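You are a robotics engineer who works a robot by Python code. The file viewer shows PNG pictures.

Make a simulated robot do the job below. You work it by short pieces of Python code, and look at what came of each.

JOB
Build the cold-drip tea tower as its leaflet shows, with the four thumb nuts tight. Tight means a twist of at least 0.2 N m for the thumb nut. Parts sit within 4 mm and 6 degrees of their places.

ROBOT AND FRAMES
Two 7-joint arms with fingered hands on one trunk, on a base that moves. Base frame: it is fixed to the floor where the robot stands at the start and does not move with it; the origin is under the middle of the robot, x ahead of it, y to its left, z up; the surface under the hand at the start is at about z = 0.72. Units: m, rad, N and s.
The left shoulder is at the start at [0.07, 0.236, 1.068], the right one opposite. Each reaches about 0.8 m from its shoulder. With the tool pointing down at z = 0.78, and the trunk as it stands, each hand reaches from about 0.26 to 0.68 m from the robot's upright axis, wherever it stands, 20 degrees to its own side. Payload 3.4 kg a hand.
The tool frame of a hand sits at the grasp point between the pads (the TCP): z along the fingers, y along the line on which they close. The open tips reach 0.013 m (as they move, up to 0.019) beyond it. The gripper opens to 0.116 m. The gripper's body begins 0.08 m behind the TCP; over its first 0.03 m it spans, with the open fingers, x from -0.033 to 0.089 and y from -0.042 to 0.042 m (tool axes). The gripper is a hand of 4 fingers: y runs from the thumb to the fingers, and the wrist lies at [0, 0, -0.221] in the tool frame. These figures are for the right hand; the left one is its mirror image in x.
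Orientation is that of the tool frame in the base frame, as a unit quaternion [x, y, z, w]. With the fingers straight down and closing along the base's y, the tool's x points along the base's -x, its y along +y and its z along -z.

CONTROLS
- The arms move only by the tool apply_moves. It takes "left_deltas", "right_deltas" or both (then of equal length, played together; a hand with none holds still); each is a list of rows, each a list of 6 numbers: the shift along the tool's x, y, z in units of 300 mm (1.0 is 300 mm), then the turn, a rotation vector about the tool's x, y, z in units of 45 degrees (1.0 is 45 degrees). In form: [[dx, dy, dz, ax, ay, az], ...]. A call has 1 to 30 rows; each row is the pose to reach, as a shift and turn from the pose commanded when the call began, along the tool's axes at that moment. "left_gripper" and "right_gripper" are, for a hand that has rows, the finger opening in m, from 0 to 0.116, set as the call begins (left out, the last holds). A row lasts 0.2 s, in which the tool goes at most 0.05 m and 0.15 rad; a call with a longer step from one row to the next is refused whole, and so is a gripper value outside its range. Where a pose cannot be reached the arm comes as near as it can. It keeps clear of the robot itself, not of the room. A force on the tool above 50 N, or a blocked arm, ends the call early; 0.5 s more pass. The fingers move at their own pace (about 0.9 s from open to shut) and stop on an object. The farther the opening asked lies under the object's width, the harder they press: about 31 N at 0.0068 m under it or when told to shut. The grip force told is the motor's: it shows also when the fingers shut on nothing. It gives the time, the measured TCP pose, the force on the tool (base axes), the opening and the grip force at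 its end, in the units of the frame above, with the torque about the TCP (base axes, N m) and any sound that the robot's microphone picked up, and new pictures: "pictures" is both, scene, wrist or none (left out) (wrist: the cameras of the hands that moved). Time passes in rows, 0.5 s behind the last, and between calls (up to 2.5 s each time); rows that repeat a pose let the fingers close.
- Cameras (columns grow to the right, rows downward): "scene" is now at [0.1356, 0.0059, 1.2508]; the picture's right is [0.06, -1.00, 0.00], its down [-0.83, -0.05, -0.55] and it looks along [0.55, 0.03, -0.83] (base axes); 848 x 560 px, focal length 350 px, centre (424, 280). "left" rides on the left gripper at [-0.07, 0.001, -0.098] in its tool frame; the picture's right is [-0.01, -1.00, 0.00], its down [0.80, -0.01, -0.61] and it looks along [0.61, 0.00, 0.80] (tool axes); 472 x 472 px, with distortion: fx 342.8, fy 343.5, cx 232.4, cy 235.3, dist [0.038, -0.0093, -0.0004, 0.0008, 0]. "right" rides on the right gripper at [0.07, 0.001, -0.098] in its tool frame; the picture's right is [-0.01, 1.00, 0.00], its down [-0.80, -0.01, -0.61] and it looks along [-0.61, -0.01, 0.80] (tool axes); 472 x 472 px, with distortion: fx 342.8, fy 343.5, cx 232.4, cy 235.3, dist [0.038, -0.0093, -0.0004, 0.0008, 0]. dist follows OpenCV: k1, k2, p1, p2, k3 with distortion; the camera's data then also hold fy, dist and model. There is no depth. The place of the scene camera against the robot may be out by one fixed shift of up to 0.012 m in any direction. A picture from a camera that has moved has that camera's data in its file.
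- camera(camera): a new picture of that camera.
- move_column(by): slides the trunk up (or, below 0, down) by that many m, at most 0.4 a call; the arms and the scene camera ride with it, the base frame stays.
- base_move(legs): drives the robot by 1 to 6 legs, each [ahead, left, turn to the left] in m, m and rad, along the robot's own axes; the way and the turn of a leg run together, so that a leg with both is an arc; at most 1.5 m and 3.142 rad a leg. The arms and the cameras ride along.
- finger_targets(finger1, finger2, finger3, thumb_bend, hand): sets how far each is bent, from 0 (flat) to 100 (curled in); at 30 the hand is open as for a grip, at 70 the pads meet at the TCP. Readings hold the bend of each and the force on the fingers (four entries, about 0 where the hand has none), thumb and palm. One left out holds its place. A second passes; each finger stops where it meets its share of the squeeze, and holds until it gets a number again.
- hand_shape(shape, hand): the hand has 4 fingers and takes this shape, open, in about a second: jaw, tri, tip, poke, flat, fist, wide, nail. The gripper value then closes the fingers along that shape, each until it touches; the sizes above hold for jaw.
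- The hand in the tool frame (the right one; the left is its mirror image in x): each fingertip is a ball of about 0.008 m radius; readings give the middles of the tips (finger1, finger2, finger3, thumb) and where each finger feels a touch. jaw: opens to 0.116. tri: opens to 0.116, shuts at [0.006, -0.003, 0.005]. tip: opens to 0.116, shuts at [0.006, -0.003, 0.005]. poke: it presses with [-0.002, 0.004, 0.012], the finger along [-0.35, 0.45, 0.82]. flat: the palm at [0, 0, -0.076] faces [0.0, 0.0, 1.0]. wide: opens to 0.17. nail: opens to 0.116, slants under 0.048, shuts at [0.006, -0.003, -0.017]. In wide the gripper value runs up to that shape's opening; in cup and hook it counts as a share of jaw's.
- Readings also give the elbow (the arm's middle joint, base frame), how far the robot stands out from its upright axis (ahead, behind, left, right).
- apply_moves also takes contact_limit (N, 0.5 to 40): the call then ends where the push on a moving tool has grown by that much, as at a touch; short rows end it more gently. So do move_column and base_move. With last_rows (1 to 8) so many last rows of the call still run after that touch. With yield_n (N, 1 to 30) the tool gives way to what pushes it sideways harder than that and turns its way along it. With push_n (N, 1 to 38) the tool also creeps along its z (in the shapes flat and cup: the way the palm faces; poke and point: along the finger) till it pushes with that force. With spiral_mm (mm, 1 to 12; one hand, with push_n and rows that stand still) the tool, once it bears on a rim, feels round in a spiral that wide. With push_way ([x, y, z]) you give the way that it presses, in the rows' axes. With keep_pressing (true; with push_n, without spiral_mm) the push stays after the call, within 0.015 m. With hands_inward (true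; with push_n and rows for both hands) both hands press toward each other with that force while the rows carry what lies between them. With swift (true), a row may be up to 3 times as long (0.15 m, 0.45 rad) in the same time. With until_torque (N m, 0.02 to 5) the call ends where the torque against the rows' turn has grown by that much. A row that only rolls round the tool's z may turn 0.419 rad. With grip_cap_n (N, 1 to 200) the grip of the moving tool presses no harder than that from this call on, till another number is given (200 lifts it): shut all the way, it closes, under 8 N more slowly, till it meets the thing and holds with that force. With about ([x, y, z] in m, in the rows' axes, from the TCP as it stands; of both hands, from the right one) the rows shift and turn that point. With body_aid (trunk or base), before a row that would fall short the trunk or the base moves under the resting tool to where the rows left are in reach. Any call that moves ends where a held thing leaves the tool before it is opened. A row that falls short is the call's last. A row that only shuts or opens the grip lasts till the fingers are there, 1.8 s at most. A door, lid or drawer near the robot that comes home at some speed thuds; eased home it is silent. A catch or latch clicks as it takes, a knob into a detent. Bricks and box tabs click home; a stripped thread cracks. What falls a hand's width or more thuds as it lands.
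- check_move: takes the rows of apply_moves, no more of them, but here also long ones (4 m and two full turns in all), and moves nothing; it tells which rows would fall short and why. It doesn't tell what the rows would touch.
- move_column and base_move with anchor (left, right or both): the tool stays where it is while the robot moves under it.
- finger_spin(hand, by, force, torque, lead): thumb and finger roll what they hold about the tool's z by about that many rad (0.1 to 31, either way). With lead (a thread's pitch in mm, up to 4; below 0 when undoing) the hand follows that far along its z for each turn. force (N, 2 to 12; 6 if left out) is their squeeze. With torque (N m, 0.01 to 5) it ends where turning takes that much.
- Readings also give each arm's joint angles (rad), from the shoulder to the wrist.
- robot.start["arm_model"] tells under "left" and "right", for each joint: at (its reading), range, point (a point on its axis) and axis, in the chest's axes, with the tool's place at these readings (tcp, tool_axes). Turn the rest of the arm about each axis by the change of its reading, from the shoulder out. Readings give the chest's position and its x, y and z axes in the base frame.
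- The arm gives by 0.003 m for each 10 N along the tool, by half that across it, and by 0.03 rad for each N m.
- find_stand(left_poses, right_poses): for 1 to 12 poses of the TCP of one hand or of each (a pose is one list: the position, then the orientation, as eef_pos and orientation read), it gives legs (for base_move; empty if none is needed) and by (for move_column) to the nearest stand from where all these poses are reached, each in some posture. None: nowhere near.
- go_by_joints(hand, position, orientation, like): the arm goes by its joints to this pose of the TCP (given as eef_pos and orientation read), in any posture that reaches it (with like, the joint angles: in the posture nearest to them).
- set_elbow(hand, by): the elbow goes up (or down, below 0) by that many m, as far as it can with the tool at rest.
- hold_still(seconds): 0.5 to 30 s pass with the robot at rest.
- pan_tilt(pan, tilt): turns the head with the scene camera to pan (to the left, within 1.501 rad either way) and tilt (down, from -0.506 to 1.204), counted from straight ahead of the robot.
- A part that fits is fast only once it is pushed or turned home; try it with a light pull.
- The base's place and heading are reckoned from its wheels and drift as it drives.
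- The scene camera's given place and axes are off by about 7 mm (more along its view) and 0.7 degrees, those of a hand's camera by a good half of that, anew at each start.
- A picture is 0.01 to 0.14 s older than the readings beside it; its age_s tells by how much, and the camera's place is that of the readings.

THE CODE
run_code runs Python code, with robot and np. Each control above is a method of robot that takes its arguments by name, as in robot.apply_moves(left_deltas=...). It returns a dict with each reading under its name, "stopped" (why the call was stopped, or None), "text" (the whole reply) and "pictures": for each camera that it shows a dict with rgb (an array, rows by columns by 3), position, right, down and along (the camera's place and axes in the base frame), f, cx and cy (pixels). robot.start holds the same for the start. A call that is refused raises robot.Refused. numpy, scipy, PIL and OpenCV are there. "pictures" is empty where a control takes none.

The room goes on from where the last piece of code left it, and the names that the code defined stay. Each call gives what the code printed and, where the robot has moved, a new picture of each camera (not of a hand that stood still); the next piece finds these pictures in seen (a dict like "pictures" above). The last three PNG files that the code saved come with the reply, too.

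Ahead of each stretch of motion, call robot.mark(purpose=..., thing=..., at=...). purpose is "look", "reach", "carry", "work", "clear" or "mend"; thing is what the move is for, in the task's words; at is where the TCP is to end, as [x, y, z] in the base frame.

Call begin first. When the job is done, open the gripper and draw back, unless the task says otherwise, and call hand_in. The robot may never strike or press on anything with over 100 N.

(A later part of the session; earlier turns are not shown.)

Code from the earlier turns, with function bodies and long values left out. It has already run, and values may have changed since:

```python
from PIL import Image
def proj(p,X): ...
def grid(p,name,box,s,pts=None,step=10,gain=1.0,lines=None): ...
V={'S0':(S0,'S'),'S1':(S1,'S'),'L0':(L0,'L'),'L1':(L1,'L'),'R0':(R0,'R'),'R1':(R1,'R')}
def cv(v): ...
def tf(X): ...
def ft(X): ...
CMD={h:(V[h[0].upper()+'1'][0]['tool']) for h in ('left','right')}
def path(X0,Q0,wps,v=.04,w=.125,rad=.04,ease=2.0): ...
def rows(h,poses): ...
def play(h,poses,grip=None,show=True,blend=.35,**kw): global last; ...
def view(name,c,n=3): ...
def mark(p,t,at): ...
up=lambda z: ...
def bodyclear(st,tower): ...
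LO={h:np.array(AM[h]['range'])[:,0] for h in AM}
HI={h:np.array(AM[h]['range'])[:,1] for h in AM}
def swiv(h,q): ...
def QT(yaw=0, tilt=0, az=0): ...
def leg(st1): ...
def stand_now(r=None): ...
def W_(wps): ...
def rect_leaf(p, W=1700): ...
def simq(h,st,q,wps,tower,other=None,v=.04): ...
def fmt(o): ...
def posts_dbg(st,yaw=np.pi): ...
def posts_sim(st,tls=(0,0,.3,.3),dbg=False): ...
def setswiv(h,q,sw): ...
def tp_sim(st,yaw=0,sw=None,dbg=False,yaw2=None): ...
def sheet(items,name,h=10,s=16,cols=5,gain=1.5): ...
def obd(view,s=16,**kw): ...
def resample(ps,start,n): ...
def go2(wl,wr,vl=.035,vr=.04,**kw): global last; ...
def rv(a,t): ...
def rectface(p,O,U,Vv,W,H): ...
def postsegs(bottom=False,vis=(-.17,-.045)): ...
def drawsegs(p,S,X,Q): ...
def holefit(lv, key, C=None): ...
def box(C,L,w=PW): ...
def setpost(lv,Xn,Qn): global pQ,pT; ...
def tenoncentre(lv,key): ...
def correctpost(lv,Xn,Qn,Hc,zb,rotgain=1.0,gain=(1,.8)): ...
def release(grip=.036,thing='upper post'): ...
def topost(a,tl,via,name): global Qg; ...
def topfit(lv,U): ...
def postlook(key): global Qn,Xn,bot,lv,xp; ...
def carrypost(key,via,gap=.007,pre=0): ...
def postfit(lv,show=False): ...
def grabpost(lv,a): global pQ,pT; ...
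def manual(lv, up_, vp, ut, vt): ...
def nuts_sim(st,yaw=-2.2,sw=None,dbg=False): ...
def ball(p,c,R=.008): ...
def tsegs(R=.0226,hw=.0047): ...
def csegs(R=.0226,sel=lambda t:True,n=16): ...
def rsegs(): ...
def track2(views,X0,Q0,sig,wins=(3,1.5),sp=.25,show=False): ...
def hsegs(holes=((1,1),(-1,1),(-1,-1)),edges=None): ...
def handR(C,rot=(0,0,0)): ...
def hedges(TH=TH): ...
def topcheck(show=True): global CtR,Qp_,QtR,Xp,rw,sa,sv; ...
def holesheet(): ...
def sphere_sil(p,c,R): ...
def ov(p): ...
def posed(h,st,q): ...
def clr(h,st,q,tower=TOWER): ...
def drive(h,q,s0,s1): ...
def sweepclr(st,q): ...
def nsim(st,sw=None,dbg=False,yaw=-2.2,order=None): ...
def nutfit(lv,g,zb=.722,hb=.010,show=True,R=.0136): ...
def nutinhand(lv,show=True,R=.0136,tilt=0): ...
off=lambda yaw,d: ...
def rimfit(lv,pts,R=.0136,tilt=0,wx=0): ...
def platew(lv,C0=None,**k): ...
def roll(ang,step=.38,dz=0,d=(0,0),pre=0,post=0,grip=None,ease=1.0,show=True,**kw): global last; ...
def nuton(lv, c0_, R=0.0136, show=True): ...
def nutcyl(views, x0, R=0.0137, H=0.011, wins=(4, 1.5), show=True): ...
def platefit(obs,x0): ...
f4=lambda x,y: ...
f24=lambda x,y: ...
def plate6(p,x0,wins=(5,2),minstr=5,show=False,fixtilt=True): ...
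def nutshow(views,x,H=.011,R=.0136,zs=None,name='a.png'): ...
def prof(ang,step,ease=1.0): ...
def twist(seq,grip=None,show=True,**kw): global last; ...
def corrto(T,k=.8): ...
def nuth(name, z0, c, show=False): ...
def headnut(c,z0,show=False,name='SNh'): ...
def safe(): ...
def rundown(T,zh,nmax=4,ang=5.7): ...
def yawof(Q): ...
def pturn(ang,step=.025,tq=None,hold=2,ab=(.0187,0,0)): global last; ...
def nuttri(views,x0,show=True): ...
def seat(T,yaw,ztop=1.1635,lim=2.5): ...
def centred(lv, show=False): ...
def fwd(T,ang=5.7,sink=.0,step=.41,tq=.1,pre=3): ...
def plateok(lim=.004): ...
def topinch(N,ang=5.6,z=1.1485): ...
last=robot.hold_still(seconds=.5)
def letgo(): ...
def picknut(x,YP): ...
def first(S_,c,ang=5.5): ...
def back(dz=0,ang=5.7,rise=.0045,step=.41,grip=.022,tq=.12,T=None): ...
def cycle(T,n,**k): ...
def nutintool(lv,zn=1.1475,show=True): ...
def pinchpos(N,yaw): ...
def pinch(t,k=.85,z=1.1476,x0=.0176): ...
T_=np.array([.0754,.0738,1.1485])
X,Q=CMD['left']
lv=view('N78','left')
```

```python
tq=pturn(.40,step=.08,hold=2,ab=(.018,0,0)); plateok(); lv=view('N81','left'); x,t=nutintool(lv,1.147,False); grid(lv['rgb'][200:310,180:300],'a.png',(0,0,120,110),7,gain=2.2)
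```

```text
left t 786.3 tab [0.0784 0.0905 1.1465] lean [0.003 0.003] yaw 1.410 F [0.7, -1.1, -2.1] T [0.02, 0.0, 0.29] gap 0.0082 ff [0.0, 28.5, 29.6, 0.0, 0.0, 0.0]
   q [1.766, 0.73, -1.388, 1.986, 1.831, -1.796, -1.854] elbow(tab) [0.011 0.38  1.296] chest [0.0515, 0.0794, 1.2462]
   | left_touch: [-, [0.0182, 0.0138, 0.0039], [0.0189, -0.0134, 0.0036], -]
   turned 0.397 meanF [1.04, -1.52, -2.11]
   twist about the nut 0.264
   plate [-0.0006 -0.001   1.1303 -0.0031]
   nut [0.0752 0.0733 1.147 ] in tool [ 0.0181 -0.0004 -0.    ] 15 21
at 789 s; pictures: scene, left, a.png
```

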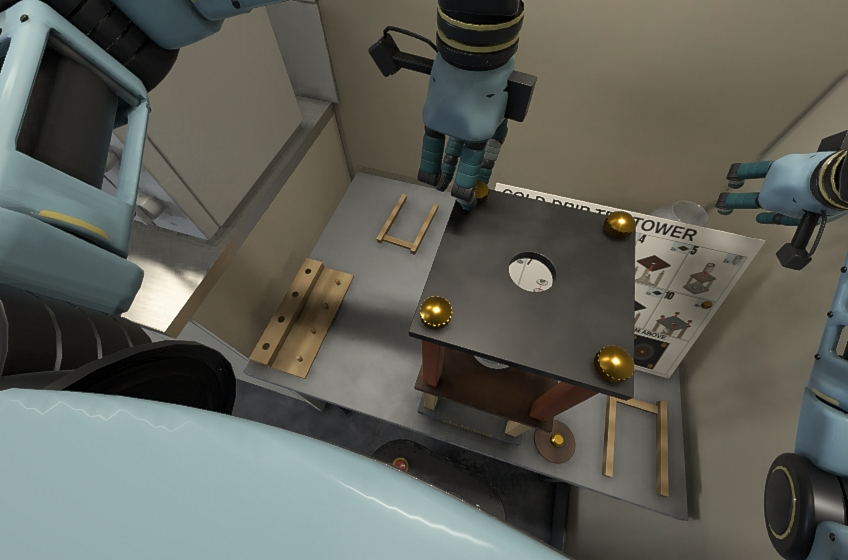

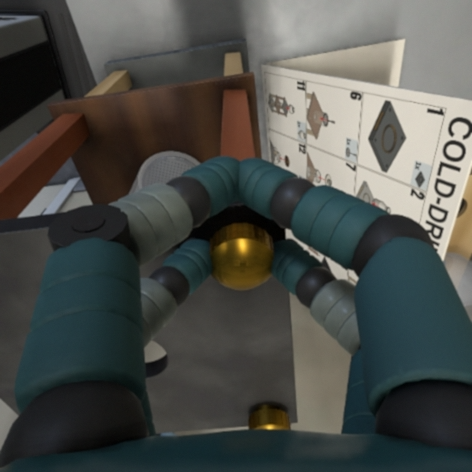

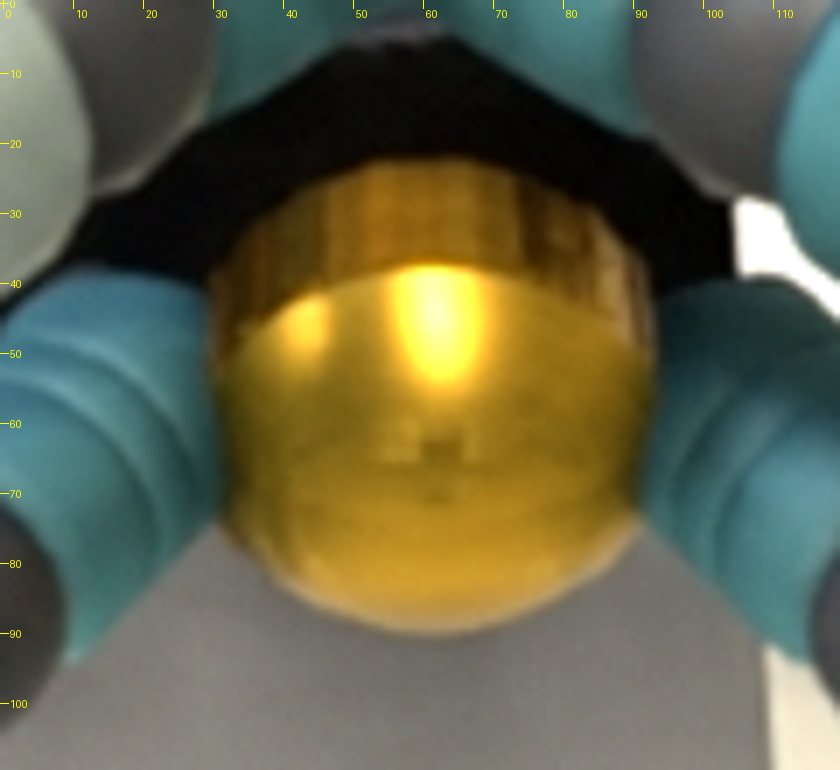

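```python
tq=pturn(.07,step=.035,hold=2,ab=(.018,0,0)); plateok(); lv=view('N82','left'); x,t=nutintool(lv,1.147,False); print([l for l in last['text'].split('\n') if 'sound' in l.lower()])
```

```text
left t 792.1 tab [0.0797 0.0924 1.1464] lean [-0.001  0.004] yaw 1.340 F [0.7, -1.2, -1.2] T [0.02, 0.0, 0.31] gap 0.0082 ff [0.1, 28.6, 30.0, 0.0, 0.0, 0.0]
   q [1.759, 0.728, -1.381, 1.981, 1.826, -1.803, -1.925] elbow(tab) [0.009 0.379 1.294] chest [0.0515, 0.0792, 1.2462]
   | left_touch: [-, [0.0173, 0.0128, 0.0041], [0.0195, -0.0129, 0.004], -]
   turned 0.070 meanF [1.17, -1.75, -1.33]
   twist about the nut 0.279
   plate [-0.0007 -0.0008  1.1303 -0.0038]
   nut [0.0752 0.0741 1.147 ] in tool [ 0.0182 -0.0003  0.0002] 15 24
[]
at 795 s; pictures: scene, left
```

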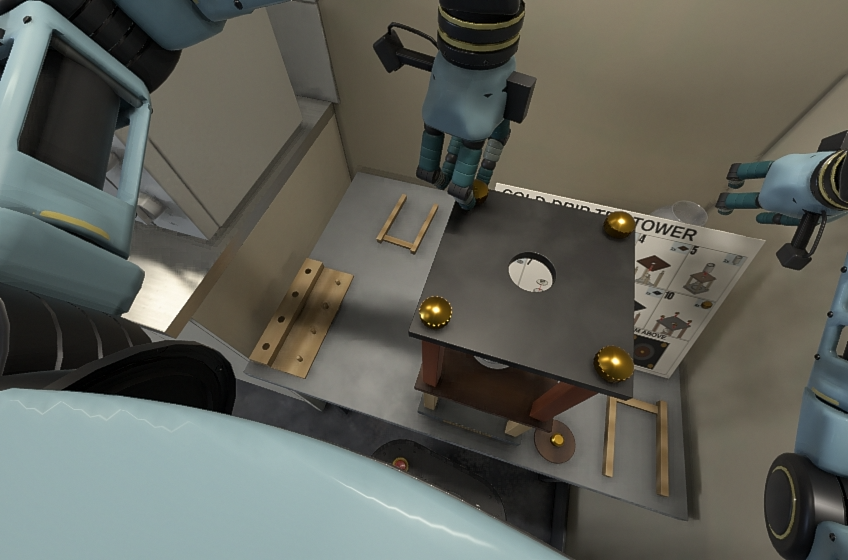

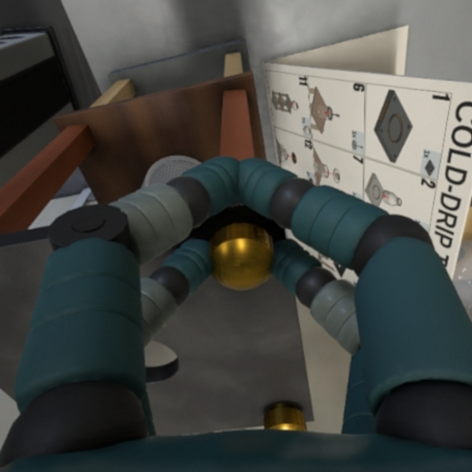

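```python
TOWER={'h':1.152,'u':False}
st0=stand_now(); qR=np.array(last['right_joint angles']); qL=np.array(last['left_joint angles']); print(np.round(st0,3))
G=np.array([.387,-.308,.896])
def jl(h,q): return round(float(np.minimum(q-LO[h],HI[h]-q).min()),2)
for stC in((-.285,.025,.15,1.245),(-.29,.035,.15,1.245),(-.275,.035,.05,1.245),(-.30,.02,.25,1.245),(-.295,.005,.2,1.245)):
    bc=bodyclear(stC,TOWER); X,Q,SEW=posed('right',stC,qR)
    print(stC,'chest %.3f legs %.3f'%(bc['chest_tower'],bc['legs']),'drive',drive('right',qR,st0,stC),'X',X.round(2),'E',SEW[1].round(2),'S',SEW[0].round(2))
    for tl in(.1,.16):
        Qg=QT(0,tl,-.2)
        for z in(1.245,1.20):
            s2=(*stC[:3],z); X,Q,_=posed('right',s2,qR)
            q,o=simq('right',s2,qR,[(G+[-.02,0,.17],Qg),(G+up(.08),Qg),(G,Qg)],TOWER)
            print('    tilt',tl,'z',z,fmt(o),q.round(2),'sw %.2f'%swiv('right',q))
```

```text
[-0.332  0.03  -0.149  1.246]
(-0.285, 0.025, 0.15, 1.245) chest 0.042 legs 0.094 drive {'wallR': 0.023, 'leaflet': 0.043, 'tower': 0.048} X [ 0.36 -0.1   1.07] E [ 0.01 -0.24  1.05] S [-0.18 -0.2   1.25]
    tilt 0.1 z 1.245 err 0.000 jl 0.02 wallR 0.041 leaflet 0.017 [ 0.99  0.41 -0.18  0.62  0.36 -1.52 -1.65] sw -1.19
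    tilt 0.1 z 1.2 err 0.000 jl 0.02 wallR 0.023 leaflet 0.017 [ 1.03  0.53 -0.42  0.74  0.61 -1.61 -1.56] sw -0.93
    tilt 0.16 z 1.245 err 0.000 jl 0.04 wallR 0.042 leaflet 0.011 [ 0.88  0.43 -0.15  0.79  0.36 -1.52 -1.62] sw -1.17
    tilt 0.16 z 1.2 err 0.000 jl 0.01 wallR 0.025 leaflet 0.011 [ 0.93  0.54 -0.33  0.89  0.55 -1.61 -1.53] sw -0.98
(-0.29, 0.035, 0.15, 1.245) chest 0.045 legs 0.087 drive {'wallR': 0.023, 'leaflet': 0.043, 'tower': 0.037} X [ 0.36 -0.09  1.07] E [ 0.01 -0.23  1.05] S [-0.19 -0.19  1.25]
    tilt 0.1 z 1.245 err 0.000 jl 0.04 wallR 0.041 leaflet 0.017 [ 1.06  0.41 -0.19  0.49  0.36 -1.46 -1.69] sw -1.20
    tilt 0.1 z 1.2 err 0.000 jl 0.04 wallR 0.034 leaflet 0.017 tower 0.043 [ 1.08  0.51 -0.42  0.65  0.59 -1.58 -1.6 ] sw -0.96
    tilt 0.16 z 1.245 err 0.000 jl 0.06 wallR 0.042 leaflet 0.011 [ 0.93  0.43 -0.16  0.71  0.36 -1.49 -1.65] sw -1.18
    tilt 0.16 z 1.2 err 0.000 jl 0.03 wallR 0.035 leaflet 0.011 tower 0.043 [ 0.97  0.53 -0.32  0.81  0.54 -1.59 -1.57] sw -1.01
(-0.275, 0.035, 0.05, 1.245) chest 0.044 legs 0.087 drive {'wallR': 0.023, 'leaflet': 0.043, 'tower': 0.062} X [ 0.36 -0.16  1.07] E [-0.   -0.26  1.05] S [-0.19 -0.2   1.25]
    tilt 0.1 z 1.245 err 0.000 jl 0.07 wallR 0.041 leaflet 0.017 [ 1.19  0.27 -0.27  0.28  0.34 -1.37 -1.71] sw -1.21
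    tilt 0.1 z 1.2 err 0.000 jl 0.03 wallR 0.034 leaflet 0.017 [ 1.15  0.37 -0.46  0.55  0.56 -1.54 -1.62] sw -0.99
    tilt 0.16 z 1.245 err 0.000 jl 0.09 wallR 0.042 leaflet 0.011 [ 1.    0.32 -0.24  0.62  0.35 -1.45 -1.65] sw -1.19
    tilt 0.16 z 1.2 err 0.000 jl 0.04 wallR 0.042 leaflet 0.011 [ 1.02  0.35 -0.23  0.74  0.36 -1.59 -1.63] sw -1.19
(-0.3, 0.02, 0.25, 1.245) chest 0.041 legs 0.104 drive {'wallR': 0.023, 'leaflet': 0.044, 'tower': 0.018} X [ 0.36 -0.04  1.07] E [ 0.02 -0.21  1.05] S [-0.17 -0.19  1.25]
    tilt 0.1 z 1.245 err 0.000 jl 0.02 wallR 0.036 leaflet 0.017 tower 0.040 [ 0.91  0.55 -0.2   0.7   0.48 -1.53 -1.62] sw -1.06
    tilt 0.1 z 1.2 err 0.000 jl 0.03 wallR 0.015 leaflet 0.017 tower 0.039 [ 0.97  0.68 -0.45  0.81  0.72 -1.6  -1.52] sw -0.82
    tilt 0.16 z 1.245 err 0.000 jl 0.02 wallR 0.042 leaflet 0.011 tower 0.040 [ 0.8   0.52 -0.06  0.85  0.38 -1.54 -1.62] sw -1.16
    tilt 0.16 z 1.2 err 0.000 jl 0.02 wallR 0.014 leaflet 0.011 tower 0.039 [ 0.87  0.69 -0.35  0.94  0.67 -1.6  -1.49] sw -0.86
(-0.295, 0.005, 0.2, 1.245) chest 0.047 legs 0.093 drive {'wallR': 0.023, 'leaflet': 0.043, 'tower': 0.047} X [ 0.36 -0.09  1.07] E [ 0.02 -0.24  1.05] S [-0.18 -0.21  1.25]
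    tilt 0.1 z 1.245 err 0.000 jl 0.04 wallR 0.021 leaflet 0.017 [ 0.96  0.49 -0.31  0.67  0.51 -1.52 -1.57] sw -1.03
    tilt 0.1 z 1.2 err 0.000 jl 0.01 wallR 0.014 leaflet 0.017 [ 1.    0.56 -0.4   0.79  0.62 -1.62 -1.52] sw -0.93
    tilt 0.16 z 1.245 err 0.000 jl 0.03 wallR 0.033 leaflet 0.011 [ 0.85  0.45 -0.12  0.83  0.36 -1.54 -1.59] sw -1.17
    tilt 0.16 z 1.2 err 0.000 jl 0.03 wallR 0.010 leaflet 0.011 [ 0.91  0.59 -0.36  0.92  0.6  -1.61 -1.48] sw -0.93
at 795 s; pictures: none, as the robot has not moved
```

```python
best=[]
for nm in V:
    p=cv(nm); c=ft([.387,-.308,.85]); d=(c-p['position']); 
    if d@p['along']<.05: continue
    u,v=proj(p,c)[0]; H,W=p['rgb'].shape[:2]
    if 20<u<W-20 and 20<v<H-20:
        o=tf(p['position']); t_=(.264-o[0])/(.387-o[0]); zc=o[2]+t_*(.84-o[2]); bc=o[1]+t_*(-.308-o[1])
        if zc>.985 or bc>.063 or o[0]>.264: best.append((round(np.linalg.norm(d),2),nm,int(u),int(v)))
print(sorted(best))
```

```text
[(np.float64(0.33), 'L26', 336, 37), (np.float64(0.46), 'L29', 287, 58), (np.float64(0.51), 'N6', 211, 143), (np.float64(0.51), 'N8', 218, 303), (np.float64(0.51), 'N9', 249, 175), (np.float64(0.58), 'R1', 88, 162), (np.float64(0.58), 'R19', 276, 209), (np.float64(0.6), 'N66', 435, 248), (np.float64(0.6), 'N68', 434, 249), (np.float64(0.6), 'Nr', 433, 248), (np.float64(0.61), 'N62', 435, 246), (np.float64(0.61), 'N65', 435, 249), (np.float64(0.61), 'N67', 433, 249), (np.float64(0.65), 'N27', 320, 291), (np.float64(0.7), 'N80', 344, 334), (np.float64(0.77), 'R51', 133, 232)]
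at 795 s; pictures: none, as the robot has not moved
```

```python
s=view('S70','scene'); l=view('L70','left'); r_=view('R70','right')
grid(s,'a.png',(0,0,848,560),1.6,step=50,gain=1.3)
grid(r_,'b.png',(0,0,472,472),2.2,step=20,gain=1.3)
best=None
Image.fromarray(rect_leaf(cv('S0'))).save('c.png')
```

```text
at 799 s; pictures: a.png, b.png, c.png
```

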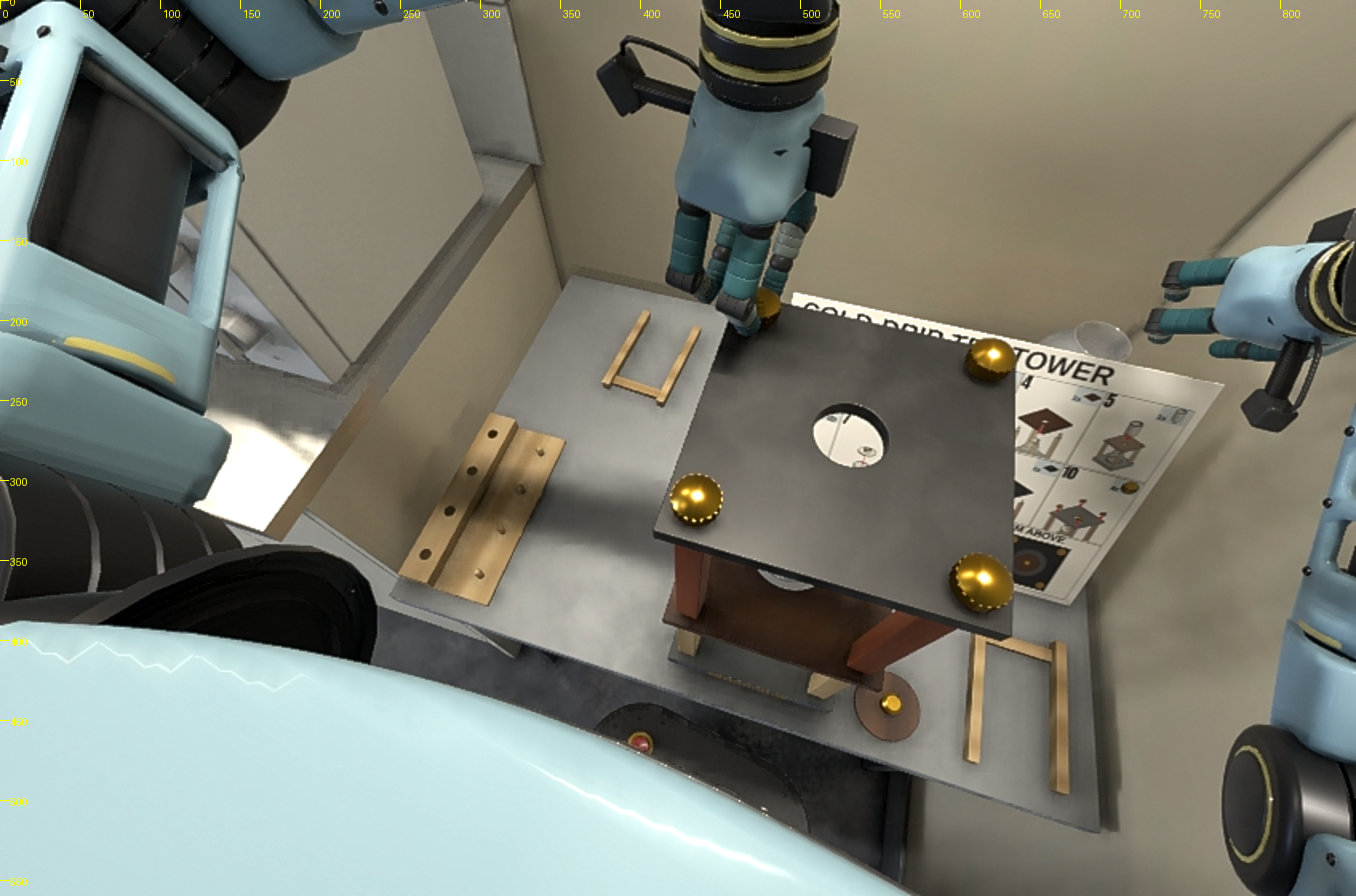

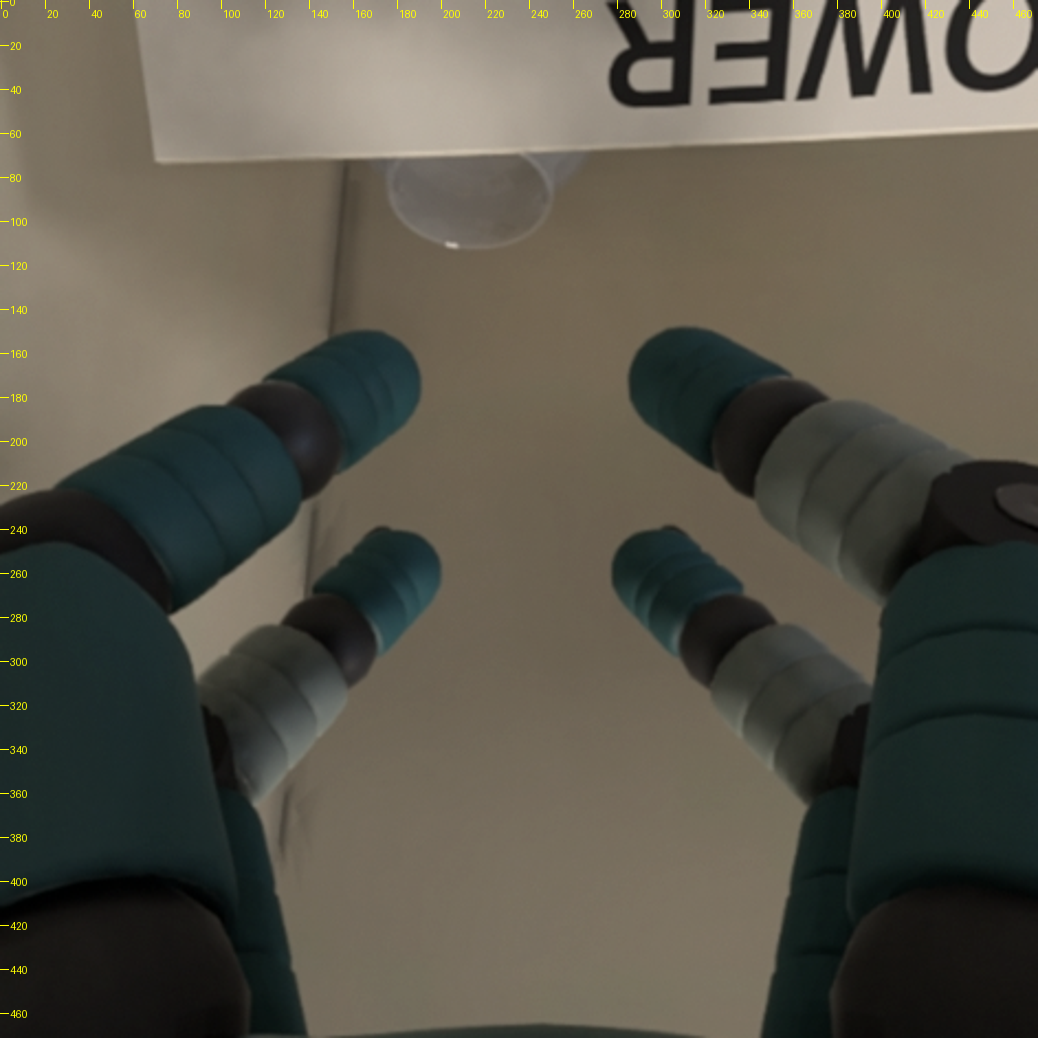

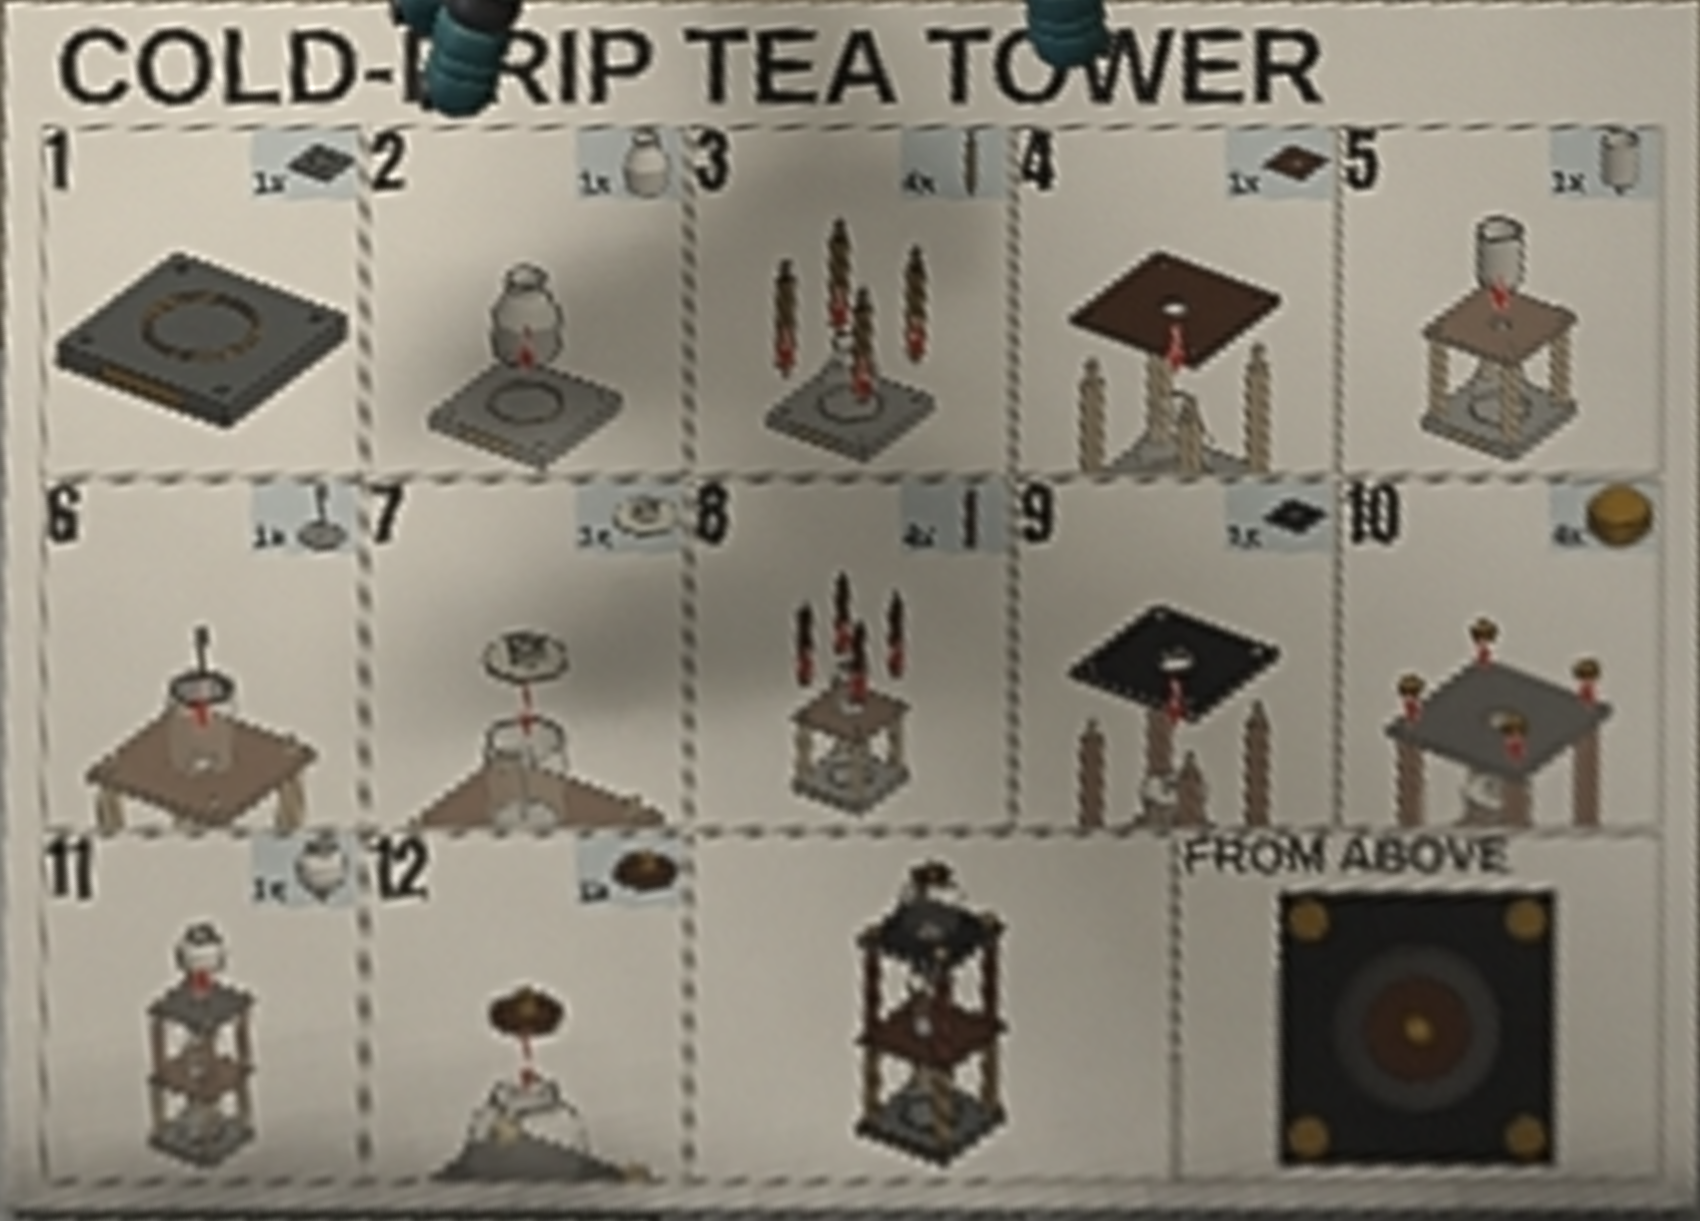

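```python
print(stand_now(), tf(CMD['left'][0]), yawof(CMD['left'][1]))
X0=tf(CMD['left'][0]); y0=yawof(CMD['left'][1])
stB=stand_now(); stC=(-0.285,0.025,0.15,stB[3])
qL=np.array(last['left_joint angles']); qR=np.array(last['right_joint angles'])
print('shoulders',posed('left',stB,qL)[2].round(3),posed('right',stB,qR)[2].round(3))
for P,yw,tl in [((0.02,0.205,1.09),1.27,.5),((0.04,0.21,1.12),1.27,.4),((0.05,0.22,1.10),1.27,.3),((0.06,0.22,1.12),1.27,.2),((0.05,0.20,1.10),1.1,.45)]:
    wps=[(X0+[0,0,.04],QT(y0)),(np.array([X0[0]-.01,.19,1.186]),QT(y0,tl*.4,yw-np.pi)),(np.array(P),QT(yw,tl,yw-np.pi))]
    q,o=simq('left',stB,qL,wps,TOWER); print(P,yw,tl,fmt(o),q.round(2),'E',posed('left',stB,q)[2][1].round(3))
    print('   drive',drive('left',q,stB,stC), 'at C',posed('left',stC,q)[0].round(3),posed('left',stC,q)[2][1].round(3))
print(drive('right',qR,stB,stC),posed('right',stC,qR))
print(bodyclear(stC,TOWER))
ims=[cv(v) for v in('L26','L29','R1','R19','R51','N62','N64','N66')]
M=Image.new('RGB',(4*480,2*480))
for i,p in enumerate(ims):
    u,v=proj(p,ft([.387,-.308,.83]))[0]; d=np.linalg.norm(p['position']-ft([.387,-.308,.83])); h=int(.11*343/d)
    grid(p,'/tmp/t.png',(int(u)-h,int(v)-h,int(u)+h,int(v)+h),240/h,step=20,gain=1.6); M.paste(Image.open('/tmp/t.png'),((i%4)*480,(i//4)*480)); print(tf(p['position']).round(3))
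M.save('a.png')
```

```text
(np.float64(-0.33174787195015143), np.float64(0.02972625785059469), np.float64(-0.14867570511623687), 1.2462) [0.078  0.0904 1.1477] 1.3374527243287786
shoulders [[-0.228  0.252  1.247]
 [ 0.011  0.379  1.294]
 [ 0.076  0.091  1.37 ]] [[-0.298 -0.215  1.246]
 [-0.124 -0.31   1.055]
 [ 0.112 -0.268  1.243]]
(0.02, 0.205, 1.09) 1.27 0.5 err 0.000 jl 0.14  [ 1.45  1.6  -1.31  2.32  2.09 -1.4  -2.58] E [-0.167  0.521  1.252]
   drive {'tower': 0.07} at C [-0.     0.295  1.09 ] [-0.272  0.542  1.252]
(0.04, 0.21, 1.12) 1.27 0.4 err 0.000 jl 0.14  [ 1.53  1.49 -1.26  2.25  2.07 -1.55 -2.48] E [-0.138  0.512  1.254]
   drive {'tower': 0.075} at C [0.017 0.306 1.12 ] [-0.242  0.542  1.254]
(0.05, 0.22, 1.1) 1.27 0.3 err 0.000 jl 0.14  [ 1.53  1.46 -1.3   2.25  1.95 -1.57 -2.47] E [-0.13   0.509  1.252]
   drive {} at C [0.024 0.318 1.1  ] [-0.233  0.542  1.252]
(0.06, 0.22, 1.12) 1.27 0.2 err 0.000 jl 0.13  [ 1.6   1.36 -1.29  2.21  1.92 -1.68 -2.39] E [-0.106  0.499  1.258]
   drive {} at C [0.034 0.321 1.12 ] [-0.207  0.539  1.258]
(0.05, 0.2, 1.1) 1.1 0.45 err 0.000 jl 0.14  [ 1.47  1.41 -1.29  2.16  2.07 -1.54 -2.68] E [-0.117  0.504  1.248]
   drive {'tower': 0.065} at C [0.03  0.299 1.1  ] [-0.219  0.541  1.248]
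{'wallR': 0.023, 'leaflet': 0.043, 'tower': 0.048} (array([ 0.3624, -0.1015,  1.0672]), Rotation.from_matrix(array([[-0.768 , -0.2346,  0.5959],
                            [-0.1997,  0.9718,  0.1253],
                            [-0.6085, -0.0228, -0.7932]])), array([[-0.1805, -0.1993,  1.2463],
       [ 0.0132, -0.2396,  1.0551],
       [ 0.2268, -0.1298,  1.2428]]))
{'chest_wallF': np.float64(0.6160552773478025), 'chest_wallR': np.float64(0.24496510350351286), 'chest_counter': np.float64(0.3301002086712384), 'chest_micro': np.float64(0.37340542663299964), 'chest_table': np.float64(0.36428907133367305), 'chest_leaflet': np.float64(0.39236394531822427), 'chest_tower': np.float64(0.042406397977930554), 'legs': np.float64(0.09372673318472985), 'basewall': np.float64(0.1512798557890818), 'column': np.float64(0.2345512024421479)}
[ 0.383 -0.17   1.144]
[ 0.373 -0.149  1.283]
[ 0.129 -0.121  1.336]
[ 0.088 -0.185  1.338]
[0.044 0.045 1.442]
[0.066 0.013 1.251]
[ 0.087 -0.001  1.25 ]
[0.068 0.015 1.249]
at 799 s; pictures: t.png, a.png
```

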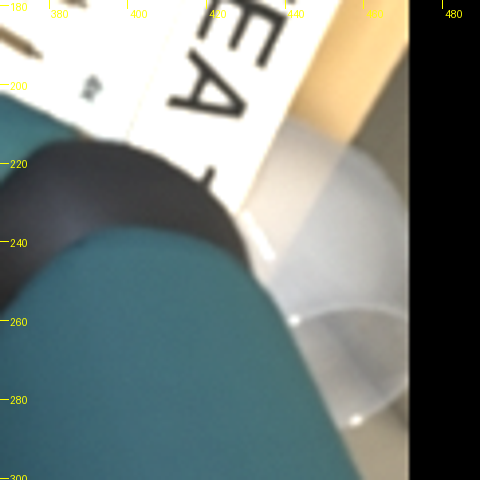

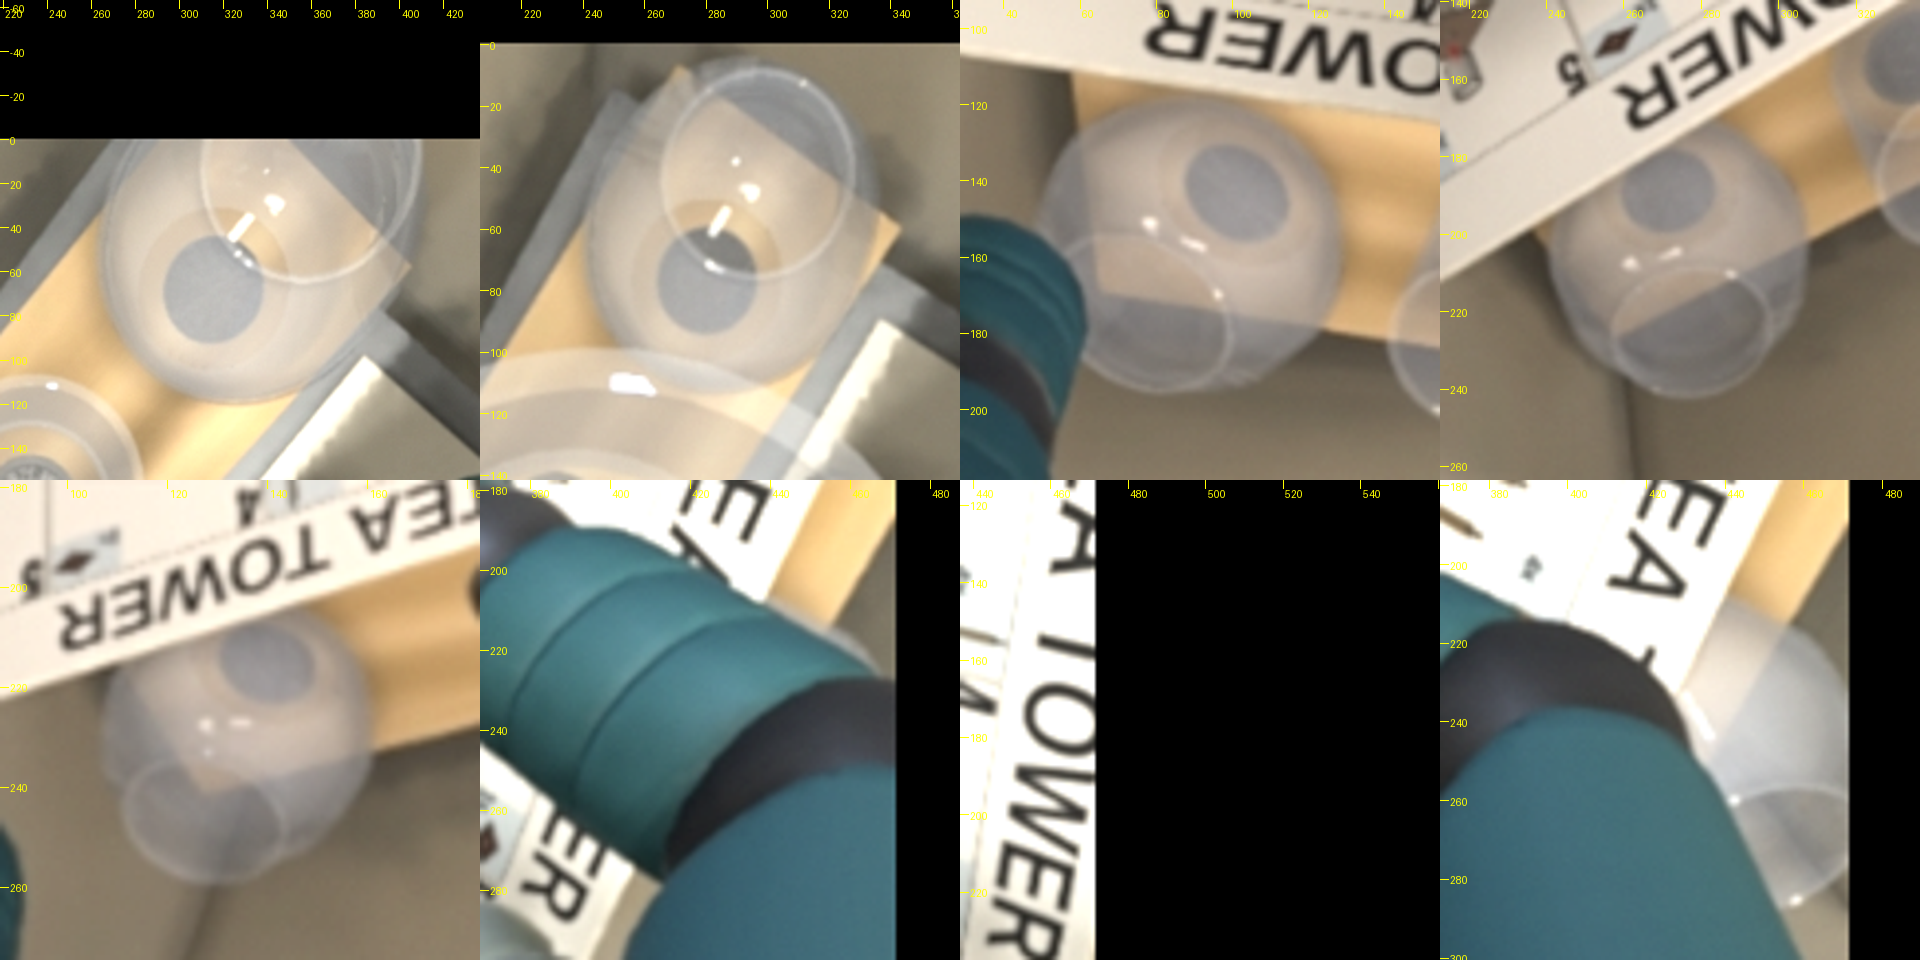

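```python
X,Q=CMD['left']; y0=yawof(Q); X0=tf(X); P=np.array([.04,.21,1.12]); yw=1.27; tl=.4
mark('clear','thumb nut',ft(P))
ps=[(X+up(.0005),Q),(X+up(.0015),Q),(X+up(.003),Q),(X+up(.010),Q),(X+up(.020),Q)]
ps+=path(X+up(.020),Q,W_([(X0+[0,0,.045],QT(y0)),(np.array([X0[0]-.015,.195,1.19]),QT(y0,tl*.4,yw-np.pi)),(P,QT(yw,tl,yw-np.pi))]),v=.028,rad=.02,ease=1.5)
print(len(ps),robot.check_move(left_deltas=rows('left',ps))['text'][:200])
for x,q in ps: print(tf(x).round(3),end=' ')
r=play('left',ps,grip=.042,contact_limit=None) if False else play('left',ps,grip=.042)
l=view('L71','left'); grid(l,'a.png',(0,0,472,472),2.4,step=20,gain=1.5)
plateok()
```

```text
14 every row is in reach
left fingertips at the last pose, as now bent (base frame): [[0.444, 0.226, 1.111], [0.419, 0.199, 1.124], [0.451, 0.183, 1.124], [0.452, 0.222, 1.111]]
[0.078 0.09  1.148] [0.078 0.09  1.149] [0.078 0.09  1.151] [0.078 0.09  1.158] [0.078 0.09  1.168] [0.078 0.09  1.179] [0.076 0.106 1.192] [0.072 0.131 1.192] [0.069 0.155 1.191] [0.065 0.18  1.19 ] [0.059 0.197 1.176] [0.051 0.203 1.153] [0.043 0.208 1.13 ] [0.04 0.21 1.12] left t 803.6 tab [0.0425 0.214  1.1215] lean [-0.12  -0.371] yaw 1.268 F [-0.9, -0.3, 0.0] T [0.0, -0.03, 0.02] gap 0.0422 ff [0.1, 0.0, 0.0, 0.1, 0.0, 0.1]
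   q [1.627, 1.478, -1.342, 2.222, 2.075, -1.553, -2.498] elbow(tab) [-0.137  0.514  1.256] chest [0.0503, 0.0808, 1.2453]
   plate [ 0.     -0.0014  1.1303 -0.0006]
at 804 s; pictures: scene, left, a.png
```

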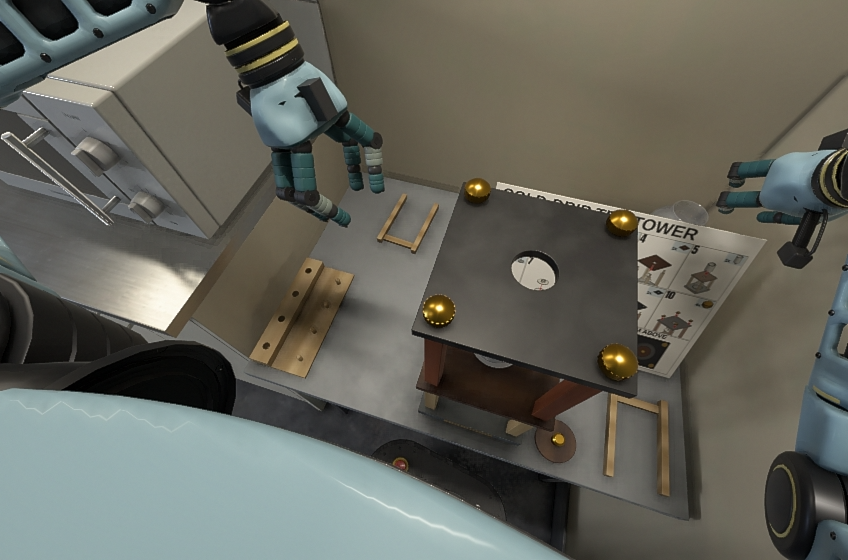

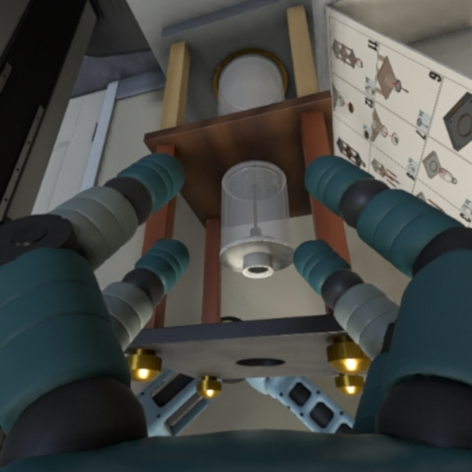

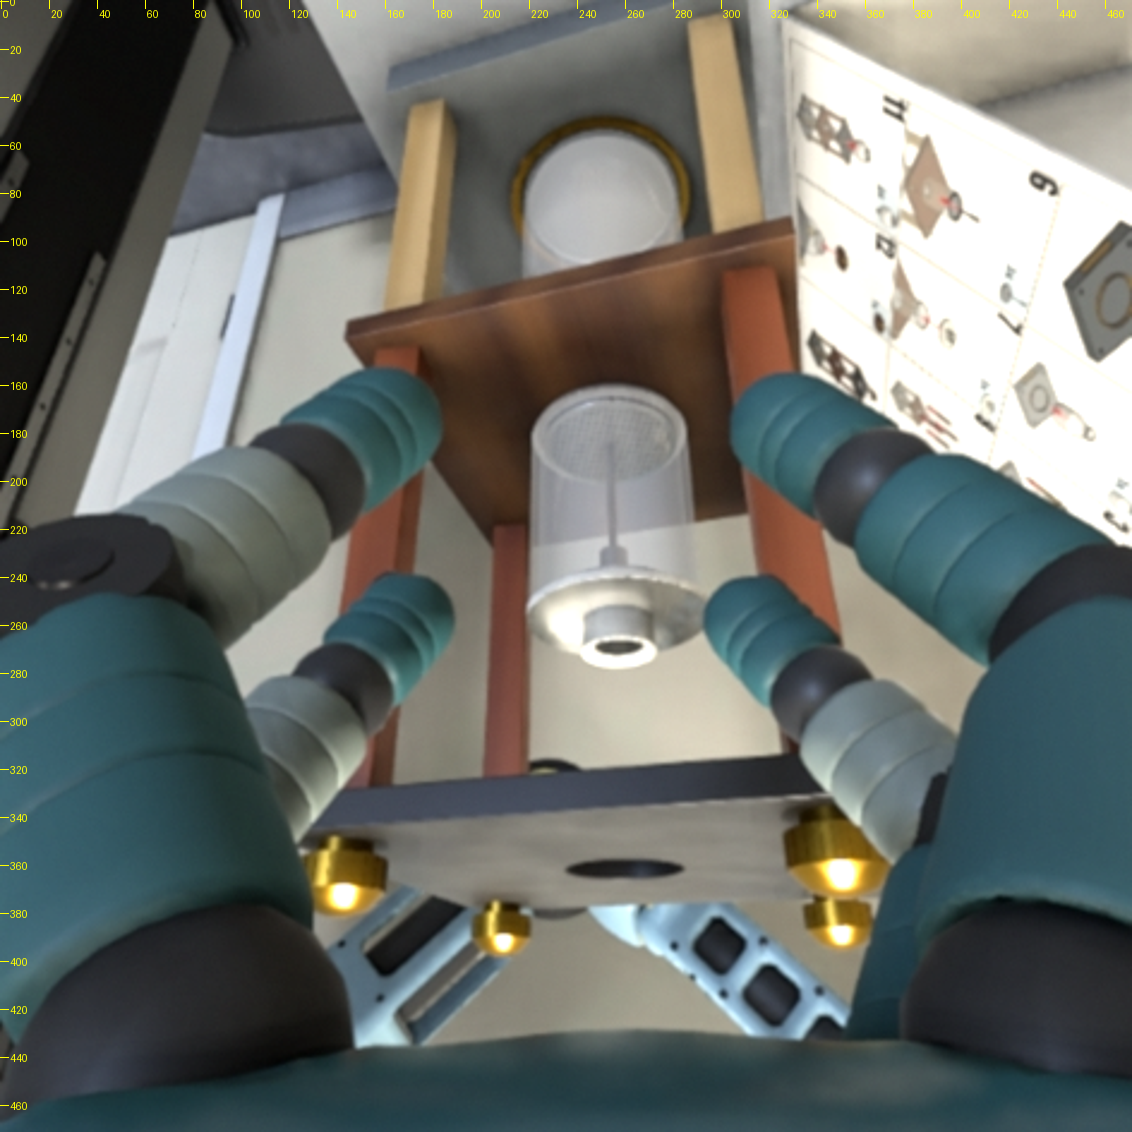

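```python
l=cv('L71')
im=l['rgb']
grid(l,'a.png',(195,140,315,290),8,step=10,gain=1.5)
grid(l,'b.png',(195,30,305,130),9,step=10,gain=1.8)
```

```text
at 804 s; pictures: a.png, b.png
```

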